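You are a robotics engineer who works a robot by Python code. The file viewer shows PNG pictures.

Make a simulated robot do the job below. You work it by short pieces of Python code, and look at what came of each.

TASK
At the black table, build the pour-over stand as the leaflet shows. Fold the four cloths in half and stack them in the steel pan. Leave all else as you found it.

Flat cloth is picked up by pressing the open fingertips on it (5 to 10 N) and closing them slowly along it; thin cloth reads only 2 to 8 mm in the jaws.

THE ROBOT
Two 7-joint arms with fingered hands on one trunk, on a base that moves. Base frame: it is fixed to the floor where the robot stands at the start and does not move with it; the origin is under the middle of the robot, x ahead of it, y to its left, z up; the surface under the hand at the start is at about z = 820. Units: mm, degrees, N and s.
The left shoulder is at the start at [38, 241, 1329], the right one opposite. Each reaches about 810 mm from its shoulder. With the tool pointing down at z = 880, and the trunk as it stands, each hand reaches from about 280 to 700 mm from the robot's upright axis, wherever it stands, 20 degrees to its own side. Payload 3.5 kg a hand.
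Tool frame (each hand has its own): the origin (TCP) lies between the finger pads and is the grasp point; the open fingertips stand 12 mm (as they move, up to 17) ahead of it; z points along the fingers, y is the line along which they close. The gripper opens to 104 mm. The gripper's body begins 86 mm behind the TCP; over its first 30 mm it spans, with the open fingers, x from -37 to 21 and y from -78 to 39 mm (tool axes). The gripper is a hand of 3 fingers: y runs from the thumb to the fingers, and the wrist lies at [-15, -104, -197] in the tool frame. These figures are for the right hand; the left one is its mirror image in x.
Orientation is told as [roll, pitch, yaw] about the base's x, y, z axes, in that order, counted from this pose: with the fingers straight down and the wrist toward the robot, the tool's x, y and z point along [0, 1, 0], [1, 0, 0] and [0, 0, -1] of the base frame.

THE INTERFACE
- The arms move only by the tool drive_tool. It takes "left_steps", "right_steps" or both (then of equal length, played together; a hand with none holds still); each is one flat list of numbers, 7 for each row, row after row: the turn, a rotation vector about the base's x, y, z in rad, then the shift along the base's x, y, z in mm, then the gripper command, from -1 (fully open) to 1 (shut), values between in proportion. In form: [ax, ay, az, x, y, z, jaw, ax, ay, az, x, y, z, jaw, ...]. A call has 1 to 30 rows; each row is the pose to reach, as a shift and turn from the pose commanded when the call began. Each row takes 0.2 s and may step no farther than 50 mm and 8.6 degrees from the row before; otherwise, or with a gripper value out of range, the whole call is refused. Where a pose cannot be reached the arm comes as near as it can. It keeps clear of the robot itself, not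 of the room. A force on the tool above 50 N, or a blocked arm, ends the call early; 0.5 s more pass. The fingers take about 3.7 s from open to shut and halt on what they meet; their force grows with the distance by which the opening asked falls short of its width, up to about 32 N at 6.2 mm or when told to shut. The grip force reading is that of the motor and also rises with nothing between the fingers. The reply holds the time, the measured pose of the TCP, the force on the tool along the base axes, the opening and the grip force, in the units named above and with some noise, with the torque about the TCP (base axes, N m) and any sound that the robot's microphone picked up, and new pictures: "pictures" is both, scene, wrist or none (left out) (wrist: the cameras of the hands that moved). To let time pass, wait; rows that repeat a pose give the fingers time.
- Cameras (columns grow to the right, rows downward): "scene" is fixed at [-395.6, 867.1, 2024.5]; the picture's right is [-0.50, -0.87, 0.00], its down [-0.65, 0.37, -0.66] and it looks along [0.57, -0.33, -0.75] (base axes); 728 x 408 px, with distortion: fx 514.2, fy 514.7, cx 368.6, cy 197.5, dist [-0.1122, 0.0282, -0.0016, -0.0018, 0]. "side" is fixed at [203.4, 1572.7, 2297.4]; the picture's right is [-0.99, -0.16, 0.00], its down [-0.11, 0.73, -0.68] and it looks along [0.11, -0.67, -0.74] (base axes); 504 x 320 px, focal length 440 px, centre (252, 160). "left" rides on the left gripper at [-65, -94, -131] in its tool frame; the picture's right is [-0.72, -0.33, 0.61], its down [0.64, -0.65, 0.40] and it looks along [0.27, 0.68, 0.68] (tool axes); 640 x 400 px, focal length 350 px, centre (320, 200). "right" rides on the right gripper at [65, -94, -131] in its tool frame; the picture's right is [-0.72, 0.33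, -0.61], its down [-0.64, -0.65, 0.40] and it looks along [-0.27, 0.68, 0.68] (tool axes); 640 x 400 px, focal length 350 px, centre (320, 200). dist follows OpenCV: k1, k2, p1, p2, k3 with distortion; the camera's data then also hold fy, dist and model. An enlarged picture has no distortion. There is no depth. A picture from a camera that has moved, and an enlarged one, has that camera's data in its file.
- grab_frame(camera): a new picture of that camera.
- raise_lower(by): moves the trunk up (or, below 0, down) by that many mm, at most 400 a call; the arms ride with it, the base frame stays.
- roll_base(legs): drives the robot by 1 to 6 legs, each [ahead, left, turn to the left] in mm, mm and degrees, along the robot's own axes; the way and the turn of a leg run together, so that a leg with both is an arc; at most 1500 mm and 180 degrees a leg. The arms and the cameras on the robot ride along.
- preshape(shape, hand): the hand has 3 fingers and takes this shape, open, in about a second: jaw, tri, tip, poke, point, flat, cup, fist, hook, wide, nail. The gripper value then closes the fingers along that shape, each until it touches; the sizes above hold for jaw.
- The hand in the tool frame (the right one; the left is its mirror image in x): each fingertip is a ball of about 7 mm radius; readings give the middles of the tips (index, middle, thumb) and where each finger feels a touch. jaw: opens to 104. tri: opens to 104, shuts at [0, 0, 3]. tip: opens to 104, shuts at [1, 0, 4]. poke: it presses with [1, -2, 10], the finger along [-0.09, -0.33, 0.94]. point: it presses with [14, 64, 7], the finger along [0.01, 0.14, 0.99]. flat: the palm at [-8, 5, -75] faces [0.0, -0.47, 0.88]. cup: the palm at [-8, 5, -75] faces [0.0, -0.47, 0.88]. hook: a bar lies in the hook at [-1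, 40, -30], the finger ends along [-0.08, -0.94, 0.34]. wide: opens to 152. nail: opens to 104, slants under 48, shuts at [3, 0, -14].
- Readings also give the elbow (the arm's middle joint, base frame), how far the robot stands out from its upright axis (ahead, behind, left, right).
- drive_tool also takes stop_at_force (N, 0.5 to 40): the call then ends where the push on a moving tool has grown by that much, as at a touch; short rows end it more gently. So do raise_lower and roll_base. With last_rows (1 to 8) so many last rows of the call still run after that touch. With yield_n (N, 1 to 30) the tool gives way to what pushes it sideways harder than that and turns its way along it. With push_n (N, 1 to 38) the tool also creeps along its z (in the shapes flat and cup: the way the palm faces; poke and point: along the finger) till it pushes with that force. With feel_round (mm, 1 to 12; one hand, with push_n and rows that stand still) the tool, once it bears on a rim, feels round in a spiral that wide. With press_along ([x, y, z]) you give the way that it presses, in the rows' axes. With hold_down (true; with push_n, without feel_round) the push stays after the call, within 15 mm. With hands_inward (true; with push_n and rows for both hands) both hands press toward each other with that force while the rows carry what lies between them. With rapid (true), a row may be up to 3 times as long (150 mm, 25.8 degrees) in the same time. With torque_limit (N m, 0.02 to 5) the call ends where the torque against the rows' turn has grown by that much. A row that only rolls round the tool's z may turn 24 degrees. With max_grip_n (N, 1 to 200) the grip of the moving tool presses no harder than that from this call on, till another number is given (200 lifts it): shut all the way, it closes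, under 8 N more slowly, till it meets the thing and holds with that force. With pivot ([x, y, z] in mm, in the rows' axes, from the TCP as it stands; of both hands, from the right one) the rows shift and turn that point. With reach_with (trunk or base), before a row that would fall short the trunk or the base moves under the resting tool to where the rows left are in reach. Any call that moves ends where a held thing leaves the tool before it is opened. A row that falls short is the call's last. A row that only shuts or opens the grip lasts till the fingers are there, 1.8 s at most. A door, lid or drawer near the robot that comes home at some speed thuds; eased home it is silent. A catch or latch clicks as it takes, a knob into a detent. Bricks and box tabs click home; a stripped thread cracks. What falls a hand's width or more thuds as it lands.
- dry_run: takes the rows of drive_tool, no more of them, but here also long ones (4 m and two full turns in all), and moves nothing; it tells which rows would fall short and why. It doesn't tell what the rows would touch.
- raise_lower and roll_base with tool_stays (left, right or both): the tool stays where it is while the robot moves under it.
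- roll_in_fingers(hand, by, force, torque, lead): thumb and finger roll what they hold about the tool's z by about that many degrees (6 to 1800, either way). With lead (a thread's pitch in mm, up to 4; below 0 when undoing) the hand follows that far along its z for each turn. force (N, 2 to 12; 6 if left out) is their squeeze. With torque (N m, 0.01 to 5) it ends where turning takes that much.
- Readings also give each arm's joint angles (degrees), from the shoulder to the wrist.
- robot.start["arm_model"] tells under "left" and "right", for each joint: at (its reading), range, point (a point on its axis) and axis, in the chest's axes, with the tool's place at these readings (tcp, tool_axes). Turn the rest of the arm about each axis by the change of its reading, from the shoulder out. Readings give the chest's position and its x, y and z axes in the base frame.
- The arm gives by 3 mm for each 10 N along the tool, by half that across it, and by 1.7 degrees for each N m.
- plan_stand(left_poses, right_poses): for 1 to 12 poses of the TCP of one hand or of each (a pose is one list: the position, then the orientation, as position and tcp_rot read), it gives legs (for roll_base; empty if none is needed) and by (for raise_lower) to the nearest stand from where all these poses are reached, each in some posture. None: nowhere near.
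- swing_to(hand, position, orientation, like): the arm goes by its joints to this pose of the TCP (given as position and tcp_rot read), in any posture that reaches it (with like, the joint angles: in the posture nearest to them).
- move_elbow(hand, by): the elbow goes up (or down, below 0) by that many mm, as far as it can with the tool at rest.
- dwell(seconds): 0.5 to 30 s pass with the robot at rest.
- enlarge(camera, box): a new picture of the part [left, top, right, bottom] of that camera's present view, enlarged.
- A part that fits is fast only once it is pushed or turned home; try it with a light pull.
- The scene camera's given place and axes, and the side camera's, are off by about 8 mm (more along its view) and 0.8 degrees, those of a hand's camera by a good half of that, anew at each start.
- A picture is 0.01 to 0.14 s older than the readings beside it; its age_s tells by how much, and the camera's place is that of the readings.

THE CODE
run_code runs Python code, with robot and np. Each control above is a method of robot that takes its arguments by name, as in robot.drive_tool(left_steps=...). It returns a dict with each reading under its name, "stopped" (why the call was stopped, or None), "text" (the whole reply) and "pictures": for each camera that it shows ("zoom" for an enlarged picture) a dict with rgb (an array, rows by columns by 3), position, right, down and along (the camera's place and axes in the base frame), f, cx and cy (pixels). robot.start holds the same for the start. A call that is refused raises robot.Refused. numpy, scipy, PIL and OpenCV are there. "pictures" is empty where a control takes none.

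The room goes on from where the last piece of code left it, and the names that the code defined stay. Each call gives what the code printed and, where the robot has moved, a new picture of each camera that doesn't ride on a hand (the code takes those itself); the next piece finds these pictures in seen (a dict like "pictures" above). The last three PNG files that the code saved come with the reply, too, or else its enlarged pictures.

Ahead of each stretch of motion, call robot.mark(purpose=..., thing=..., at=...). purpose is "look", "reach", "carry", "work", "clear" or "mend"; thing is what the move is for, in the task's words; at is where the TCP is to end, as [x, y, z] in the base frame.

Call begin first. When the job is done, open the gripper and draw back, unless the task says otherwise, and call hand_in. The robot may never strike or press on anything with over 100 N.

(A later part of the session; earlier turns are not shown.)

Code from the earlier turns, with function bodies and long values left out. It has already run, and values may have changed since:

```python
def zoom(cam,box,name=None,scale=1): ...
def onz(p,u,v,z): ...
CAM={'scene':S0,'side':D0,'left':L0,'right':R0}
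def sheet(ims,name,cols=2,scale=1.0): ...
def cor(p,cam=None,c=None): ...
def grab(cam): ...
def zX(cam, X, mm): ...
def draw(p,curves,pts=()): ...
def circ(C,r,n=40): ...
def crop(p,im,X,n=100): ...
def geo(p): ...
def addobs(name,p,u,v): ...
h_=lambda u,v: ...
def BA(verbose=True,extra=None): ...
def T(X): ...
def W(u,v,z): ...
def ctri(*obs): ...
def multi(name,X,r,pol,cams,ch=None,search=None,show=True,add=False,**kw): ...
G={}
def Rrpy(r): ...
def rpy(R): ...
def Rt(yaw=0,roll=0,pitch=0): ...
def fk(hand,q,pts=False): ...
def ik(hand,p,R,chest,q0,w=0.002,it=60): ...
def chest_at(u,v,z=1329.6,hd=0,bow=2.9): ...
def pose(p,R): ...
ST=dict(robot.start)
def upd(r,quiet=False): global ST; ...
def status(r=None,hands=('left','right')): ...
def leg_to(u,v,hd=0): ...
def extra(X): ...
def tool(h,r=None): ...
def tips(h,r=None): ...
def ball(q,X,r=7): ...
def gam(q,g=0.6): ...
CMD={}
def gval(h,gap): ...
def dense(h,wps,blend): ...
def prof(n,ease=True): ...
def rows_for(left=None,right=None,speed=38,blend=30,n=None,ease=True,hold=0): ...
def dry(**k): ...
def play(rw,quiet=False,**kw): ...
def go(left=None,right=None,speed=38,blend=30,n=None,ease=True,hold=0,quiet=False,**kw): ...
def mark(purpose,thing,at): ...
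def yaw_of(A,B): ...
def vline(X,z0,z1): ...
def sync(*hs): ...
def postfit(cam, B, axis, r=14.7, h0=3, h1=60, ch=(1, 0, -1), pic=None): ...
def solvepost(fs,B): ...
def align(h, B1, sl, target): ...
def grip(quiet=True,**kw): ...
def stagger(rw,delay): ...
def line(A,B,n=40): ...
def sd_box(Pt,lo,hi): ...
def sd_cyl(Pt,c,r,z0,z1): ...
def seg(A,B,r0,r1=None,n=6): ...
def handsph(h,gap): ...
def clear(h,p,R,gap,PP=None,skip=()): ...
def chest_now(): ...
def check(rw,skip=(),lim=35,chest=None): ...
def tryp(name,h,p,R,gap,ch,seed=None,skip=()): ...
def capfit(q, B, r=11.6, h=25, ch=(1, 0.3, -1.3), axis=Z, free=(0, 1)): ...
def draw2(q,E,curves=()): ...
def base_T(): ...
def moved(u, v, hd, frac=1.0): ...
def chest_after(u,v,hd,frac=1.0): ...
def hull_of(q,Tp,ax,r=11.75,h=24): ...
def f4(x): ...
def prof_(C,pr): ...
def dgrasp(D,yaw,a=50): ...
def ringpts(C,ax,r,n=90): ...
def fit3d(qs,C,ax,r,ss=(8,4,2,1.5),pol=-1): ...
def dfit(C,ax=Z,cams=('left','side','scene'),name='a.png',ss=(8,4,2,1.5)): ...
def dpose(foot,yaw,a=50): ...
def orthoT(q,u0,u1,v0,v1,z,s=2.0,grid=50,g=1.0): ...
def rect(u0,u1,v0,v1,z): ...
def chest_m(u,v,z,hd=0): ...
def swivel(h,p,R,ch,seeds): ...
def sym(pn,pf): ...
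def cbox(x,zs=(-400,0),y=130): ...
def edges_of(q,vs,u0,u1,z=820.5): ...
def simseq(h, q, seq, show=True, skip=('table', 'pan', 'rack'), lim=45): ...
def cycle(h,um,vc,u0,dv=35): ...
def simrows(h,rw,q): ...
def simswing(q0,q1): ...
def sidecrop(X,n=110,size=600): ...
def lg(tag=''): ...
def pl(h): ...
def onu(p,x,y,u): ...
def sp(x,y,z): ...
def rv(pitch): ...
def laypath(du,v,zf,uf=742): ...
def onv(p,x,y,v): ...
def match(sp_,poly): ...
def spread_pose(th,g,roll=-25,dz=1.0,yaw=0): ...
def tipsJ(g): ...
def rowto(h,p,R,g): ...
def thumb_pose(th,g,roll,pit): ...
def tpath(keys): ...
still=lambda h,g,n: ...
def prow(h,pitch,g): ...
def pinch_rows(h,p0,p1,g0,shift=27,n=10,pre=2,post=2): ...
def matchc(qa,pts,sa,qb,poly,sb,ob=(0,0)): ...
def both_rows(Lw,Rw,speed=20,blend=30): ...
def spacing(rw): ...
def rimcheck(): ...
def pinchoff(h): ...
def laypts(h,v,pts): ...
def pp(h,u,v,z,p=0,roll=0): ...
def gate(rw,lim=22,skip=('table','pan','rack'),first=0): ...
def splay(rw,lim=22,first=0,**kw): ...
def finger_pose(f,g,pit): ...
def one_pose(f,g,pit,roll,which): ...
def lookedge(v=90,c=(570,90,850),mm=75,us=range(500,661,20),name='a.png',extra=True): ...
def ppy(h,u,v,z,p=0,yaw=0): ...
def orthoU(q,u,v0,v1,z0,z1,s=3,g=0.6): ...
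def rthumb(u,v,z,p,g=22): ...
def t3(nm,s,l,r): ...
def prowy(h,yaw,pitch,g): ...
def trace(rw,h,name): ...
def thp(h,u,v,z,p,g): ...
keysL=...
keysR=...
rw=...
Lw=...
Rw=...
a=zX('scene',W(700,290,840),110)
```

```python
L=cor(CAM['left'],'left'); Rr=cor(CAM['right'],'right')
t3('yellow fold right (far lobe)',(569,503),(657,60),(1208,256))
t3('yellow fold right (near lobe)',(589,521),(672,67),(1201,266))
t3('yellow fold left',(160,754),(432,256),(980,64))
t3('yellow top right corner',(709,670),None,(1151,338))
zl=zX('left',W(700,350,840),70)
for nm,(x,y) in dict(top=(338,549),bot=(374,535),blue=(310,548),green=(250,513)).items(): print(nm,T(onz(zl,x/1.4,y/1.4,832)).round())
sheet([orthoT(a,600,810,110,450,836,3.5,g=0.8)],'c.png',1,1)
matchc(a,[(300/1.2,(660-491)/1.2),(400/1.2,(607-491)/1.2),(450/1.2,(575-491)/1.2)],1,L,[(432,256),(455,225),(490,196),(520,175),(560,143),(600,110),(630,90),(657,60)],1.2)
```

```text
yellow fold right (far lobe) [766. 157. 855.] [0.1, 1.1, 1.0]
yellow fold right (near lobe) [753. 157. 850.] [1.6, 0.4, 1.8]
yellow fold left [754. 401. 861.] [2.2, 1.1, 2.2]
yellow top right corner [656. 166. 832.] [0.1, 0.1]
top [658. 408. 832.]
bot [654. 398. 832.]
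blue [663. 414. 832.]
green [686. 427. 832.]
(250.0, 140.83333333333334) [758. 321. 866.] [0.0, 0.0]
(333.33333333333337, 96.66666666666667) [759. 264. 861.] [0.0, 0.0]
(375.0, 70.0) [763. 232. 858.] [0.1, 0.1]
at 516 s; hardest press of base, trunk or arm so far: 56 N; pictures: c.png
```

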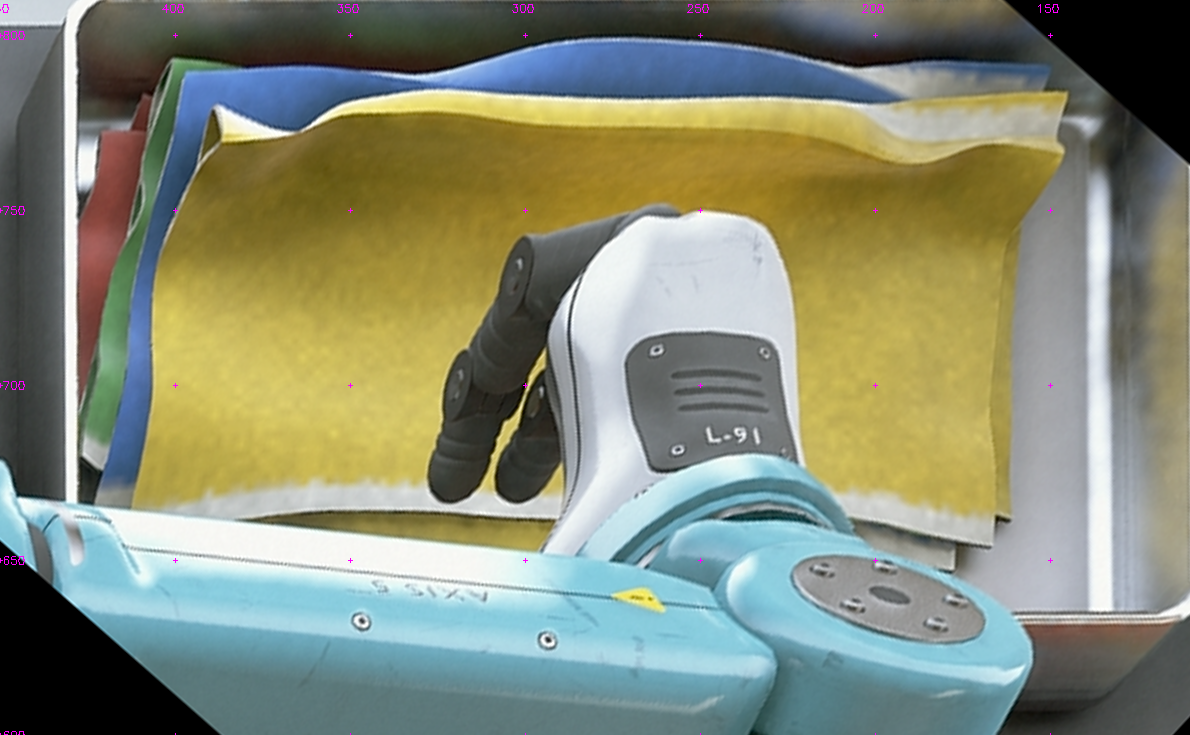

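```python
u0,v0,_=base_T()
for tgt in (np.array([-40,-120]),np.array([0,-100])):
  for h in ('left','right'):
    p=T(CMD[h][0]); rel=p-[u0,v0,0]; seq=[]
    for t in np.linspace(0,1,5):
        b_=np.array([u0,v0])+(tgt-[u0,v0])*t
        seq.append(('%.2f'%t,b_,rel+[*b_,0],(0,0,-19)))
    simseq(h,np.array(ST[h+'_joint angles']),seq,skip=('table','rack'),lim=70)
```

```text
left 0.00 err 0 elb [ 369.  669. 1168.] q [ 77.  27. -97. 115.  13. -87.  96.] {'shelf': 34, 'leaflet': 61, 'dripR': 56, 'dripL': 51}
  left 0.25 err 0 elb [ 347.  560. 1168.] q [ 77.  27. -97. 115.  13. -87.  96.] {'shelf': 37, 'leaflet': 63, 'dripR': 41, 'dripL': 53}
  left 0.50 err 0 elb [ 324.  450. 1168.] q [ 77.  27. -97. 115.  13. -87.  96.] {'shelf': 58, 'dripR': 43, 'dripL': 62}
  left 0.75 err 0 elb [ 302.  341. 1168.] q [ 77.  27. -97. 115.  13. -87.  96.] {'dripR': 60}
  left 1.00 err 0 elb [ 280.  232. 1168.] q [ 77.  27. -97. 115.  13. -87.  96.] {}
  right 0.00 err 0 elb [ 272.  -82. 1063.] q [ 43.  36. -58. 122.   2. -83.  64.] {'shelf': 61}
  right 0.25 err 0 elb [ 249. -191. 1063.] q [ 43.  36. -58. 122.   2. -83.  64.] {}
  right 0.50 err 0 elb [ 227. -300. 1063.] q [ 43.  36. -58. 122.   2. -83.  64.] {}
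  right 0.75 err 0 elb [ 205. -410. 1063.] q [ 43.  36. -58. 122.   2. -83.  64.] {}
  right 1.00 err 0 elb [ 183. -519. 1063.] q [ 43.  36. -58. 122.   2. -83.  64.] {}
  left 0.00 err 0 elb [ 369.  669. 1168.] q [ 77.  27. -97. 115.  13. -87.  96.] {'shelf': 34, 'leaflet': 61, 'dripR': 56, 'dripL': 51}
  left 0.25 err 0 elb [ 357.  565. 1168.] q [ 77.  27. -97. 115.  13. -87.  96.] {'shelf': 36, 'leaflet': 62, 'dripR': 44, 'dripL': 54}
  left 0.50 err 0 elb [ 344.  460. 1168.] q [ 77.  27. -97. 115.  13. -87.  96.] {'shelf': 47, 'dripR': 46, 'dripL': 64}
  left 0.75 err 0 elb [ 332.  356. 1168.] q [ 77.  27. -97. 115.  13. -87.  96.] {'dripR': 60}
  left 1.00 err 0 elb [ 320.  252. 1168.] q [ 77.  27. -97. 115.  13. -87.  96.] {}
  right 0.00 err 0 elb [ 272.  -82. 1063.] q [ 43.  36. -58. 122.   2. -83.  64.] {'shelf': 61}
  right 0.25 err 0 elb [ 259. -186. 1063.] q [ 43.  36. -58. 122.   2. -83.  64.] {}
  right 0.50 err 0 elb [ 247. -290. 1063.] q [ 43.  36. -58. 122.   2. -83.  64.] {}
  right 0.75 err 0 elb [ 235. -395. 1063.] q [ 43.  36. -58. 122.   2. -83.  64.] {}
  right 1.00 err 0 elb [ 223. -499. 1063.] q [ 43.  36. -58. 122.   2. -83.  64.] {}
at 516 s; hardest press of base, trunk or arm so far: 56 N; pictures: none, as the robot has not moved
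```

```python
mark('clear','four cloths',W(466,-60,974))
r=robot.roll_base(legs=[leg_to(-35,-120)]); upd(r); sync(); status(); print(base_T())
rw={h:still(h,90,1) for h in ('left','right')}
splay(rw,lim=30)
for c in ('left','right','scene','side'): grab(c)
a=zX('scene',W(700,290,840),110)
sheet([orthoT(a,600,810,110,450,836,2.6,g=0.8),gam(a,0.8)],'b.png',2,1)
sheet([zX('scene',W(300,375,930),190),zX('side',W(300,375,930),200)],'a.png',2,1.3)
for k in ('dripR','dripL'):
    print(k, G[k] if not hasattr(G[k],'shape') else np.round(T(G[k]) if G[k].shape==(3,) else G[k],1))
```

```text
t=519.5 stopped: None base [-11.5, -120.8, 11.7] chest [23.6, -117.6, 1257.3]
  left T [474.5 -49.8 973.6] rpy [  0.3 -19.2   0.7] F [-0.1 -1.   2. ] gap 17.6 gf 0.1 elb [ 283.2  238.1 1168. ] q [ 78.  28. -97. 116.  13. -87.  96.]
  right T [ 477.2 -249.7  973.6] rpy [  0.  -18.8   1. ] F [-0.9 -0.3  0.3] gap 19.4 gf 0.0 elb [ 197.4 -512.7 1061. ] q [ 44.  35. -58. 122.   3. -83.  64.]
  ! hardest press of base, trunk or arm so far: 56 N | stops so far: 1
t=519.5 stopped: None base [-11.5, -120.8, 11.7] chest [23.6, -117.6, 1257.3]
  left T [474.5 -49.8 973.6] rpy [  0.3 -19.2   0.7] F [-0.1 -1.   2. ] gap 17.6 gf 0.1 elb [ 283.2  238.1 1168. ] q [ 78.  28. -97. 116.  13. -87.  96.]
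  right T [ 477.2 -249.7  973.6] rpy [  0.  -18.8   1. ] F [-0.9 -0.3  0.3] gap 19.4 gf 0.0 elb [ 197.4 -512.7 1061. ] q [ 44.  35. -58. 122.   3. -83.  64.]
  ! hardest press of base, trunk or arm so far: 56 N | stops so far: 1
(np.float64(-34.94736279778219), np.float64(-116.2048700936419), 0.3999999999999986)
gate left 1 rows {} elbow [ 283.  237. 1168.]
gate right 1 rows {} elbow [ 198. -513. 1061.]
t=520.6 stopped: None base [-11.5, -121.1, 11.7] chest [23.5, -117.6, 1257.4]
  left T [474.4 -49.8 973.5] rpy [  0.2 -19.2   0.7] F [-0.4 -1.1  1.8] gap 93.2 gf 0.0 elb [ 283.   237.2 1168. ] q [ 78.  28. -97. 116.  13. -87.  96.]
  right T [ 477.2 -249.7  973.7] rpy [  0.  -18.8   1. ] F [-0.8 -0.8  0.6] gap 91.4 gf 0.1 elb [ 197.2 -513.6 1061. ] q [ 44.  35. -58. 122.   3. -83.  64.]
  ! left joints allow a turn about the tool's z of: [80.0, -90.0] | right joints allow a turn about the tool's z of: [70.0, -250.0] | hardest press of base, trunk or arm so far: 56 N | stops so far: 1
dripR [ 302.1  315.2 1036.6]
dripL [ 301.6  431.5 1036.6]
at 521 s; hardest press of base, trunk or arm so far: 56 N; pictures: scene, side, b.png, a.png
```

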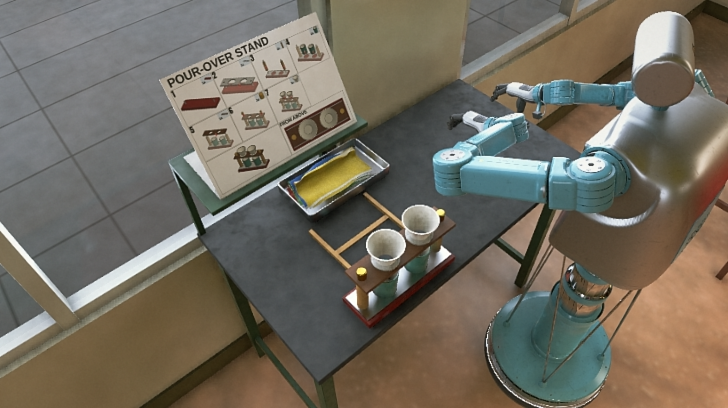

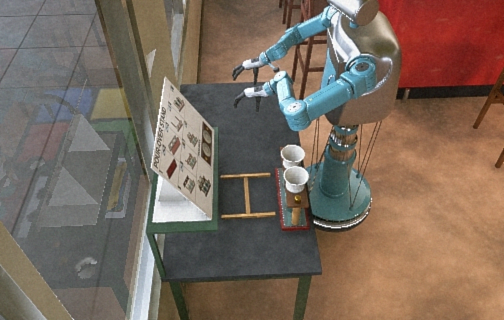

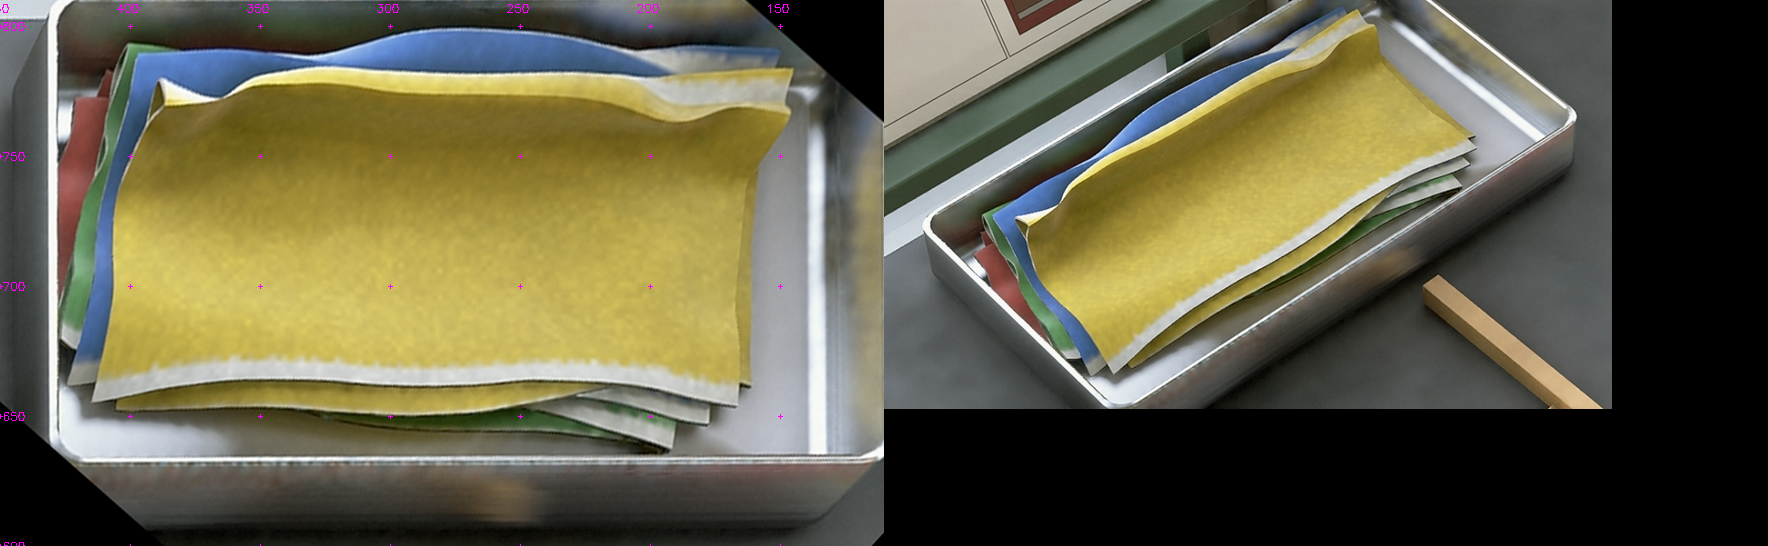

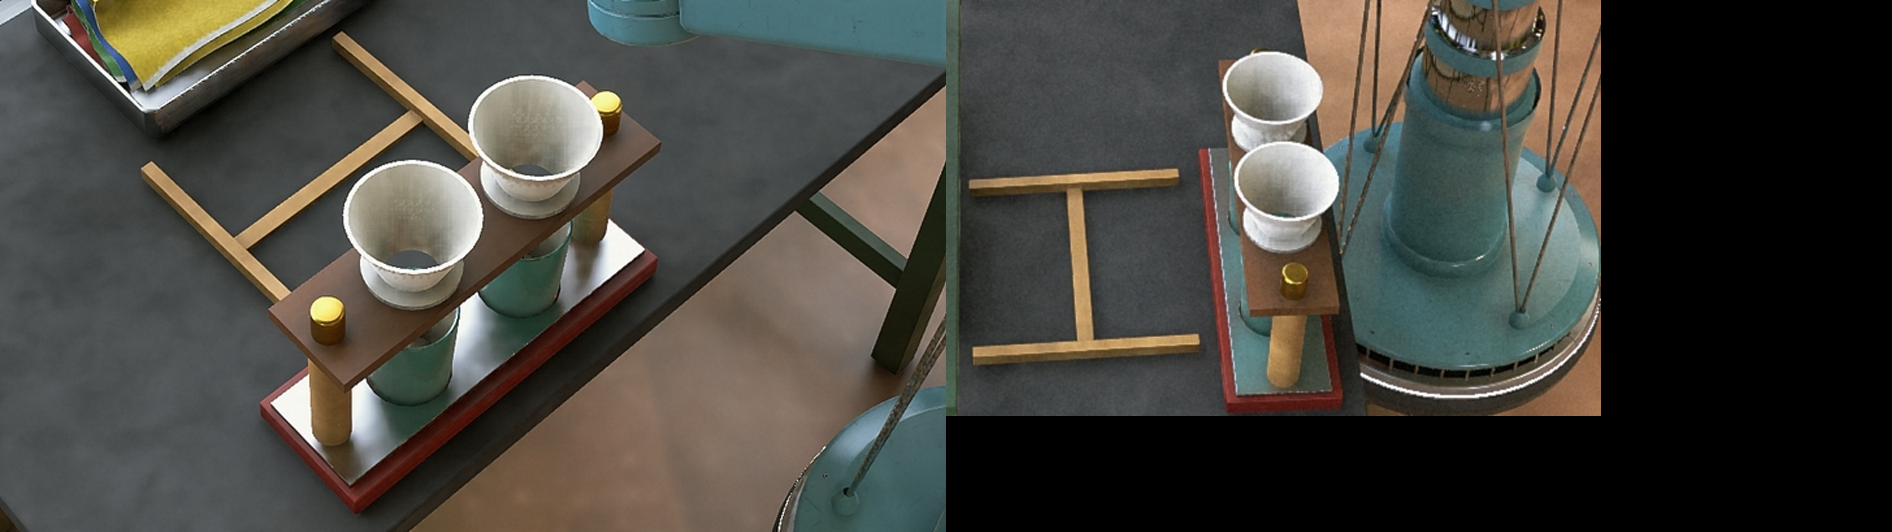

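```python
dfit(G['dripR'],cams=('side','scene'),name='x1.png'); dfit(G['dripL'],cams=('side','scene'),name='x1.png')
s0=robot.start['pictures']
sheet([s0['scene']['rgb'],CAM['scene']['rgb']],'x2.png',2,1.25)
z=zoom('scene',[150.0,5.0,370.0,205.0]); sheet([z],'x3.png',1,2)
sheet([gam(zX('scene',W(720,410,840),35),0.8),zX('side',W(300,375,930),200)],'x1.png',2,1.5)
```

```text
rim [ 301.7  315.5 1036.2] lean [0.  0.3] foot [301.6 315.1 966.8] err 0.19 [90, 88]
rim [ 301.4  431.2 1036.2] lean [-0.   0.4] foot [301.4 430.7 966.8] err 0.18 [89, 90]
at 521 s; hardest press of base, trunk or arm so far: 56 N; pictures: x2.png, x3.png
```

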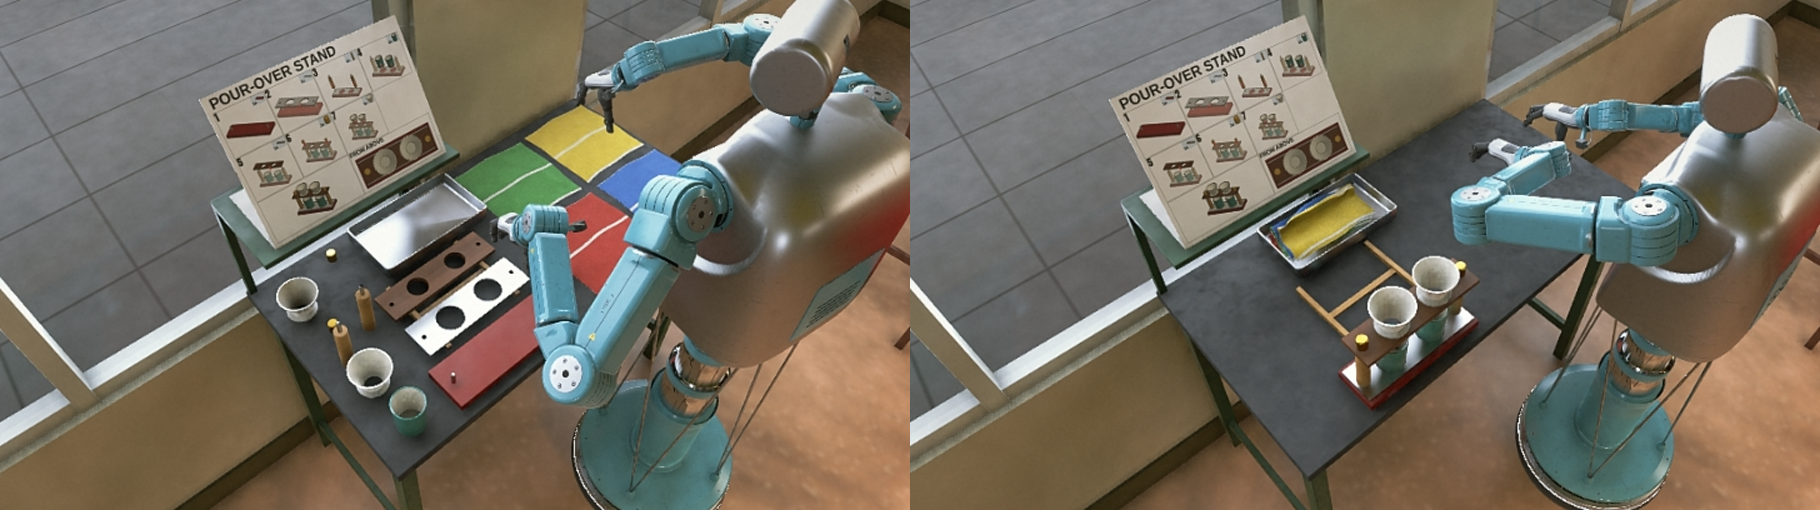

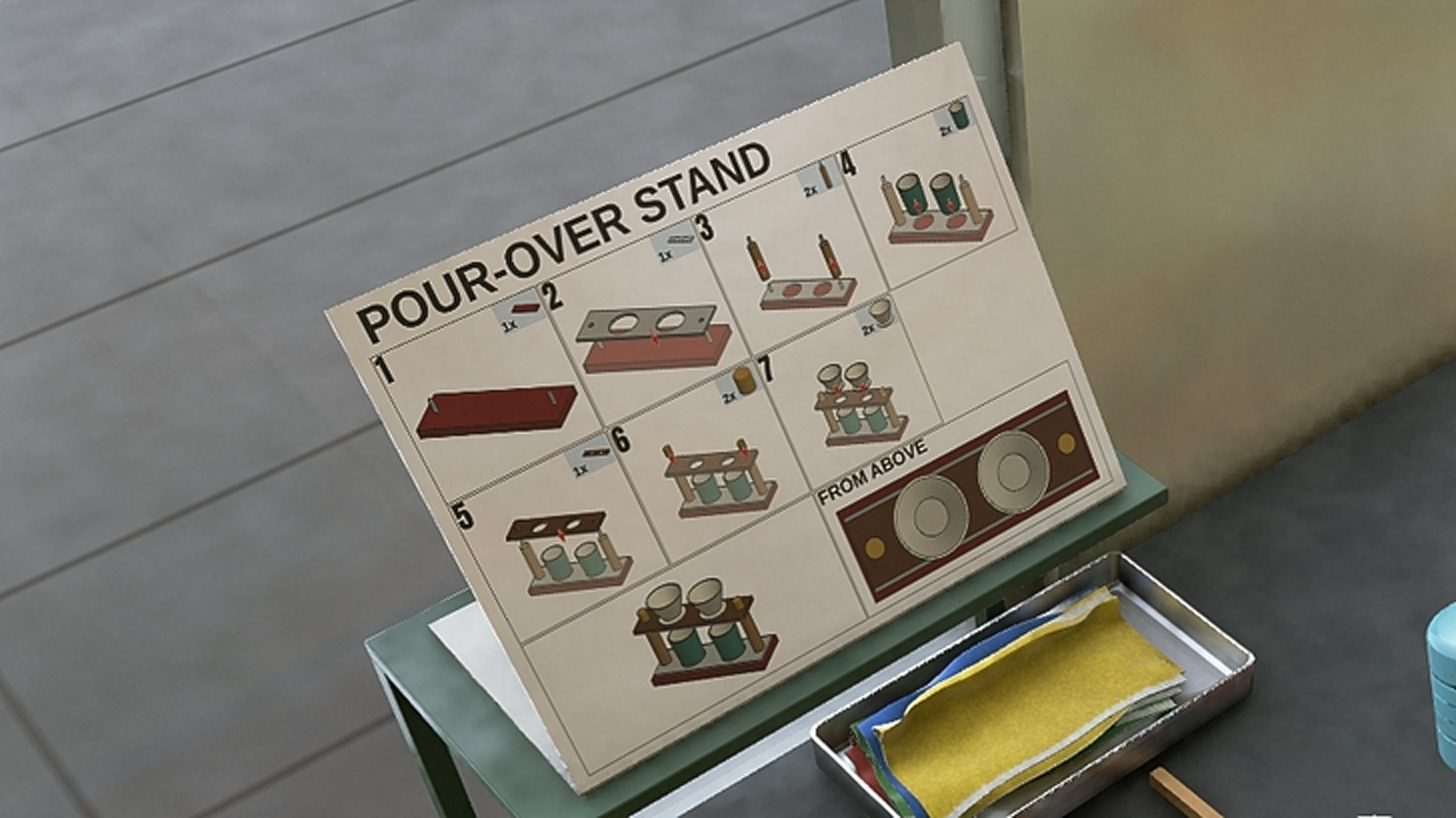

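Request:
hand_in()

```text
Handed in.
```

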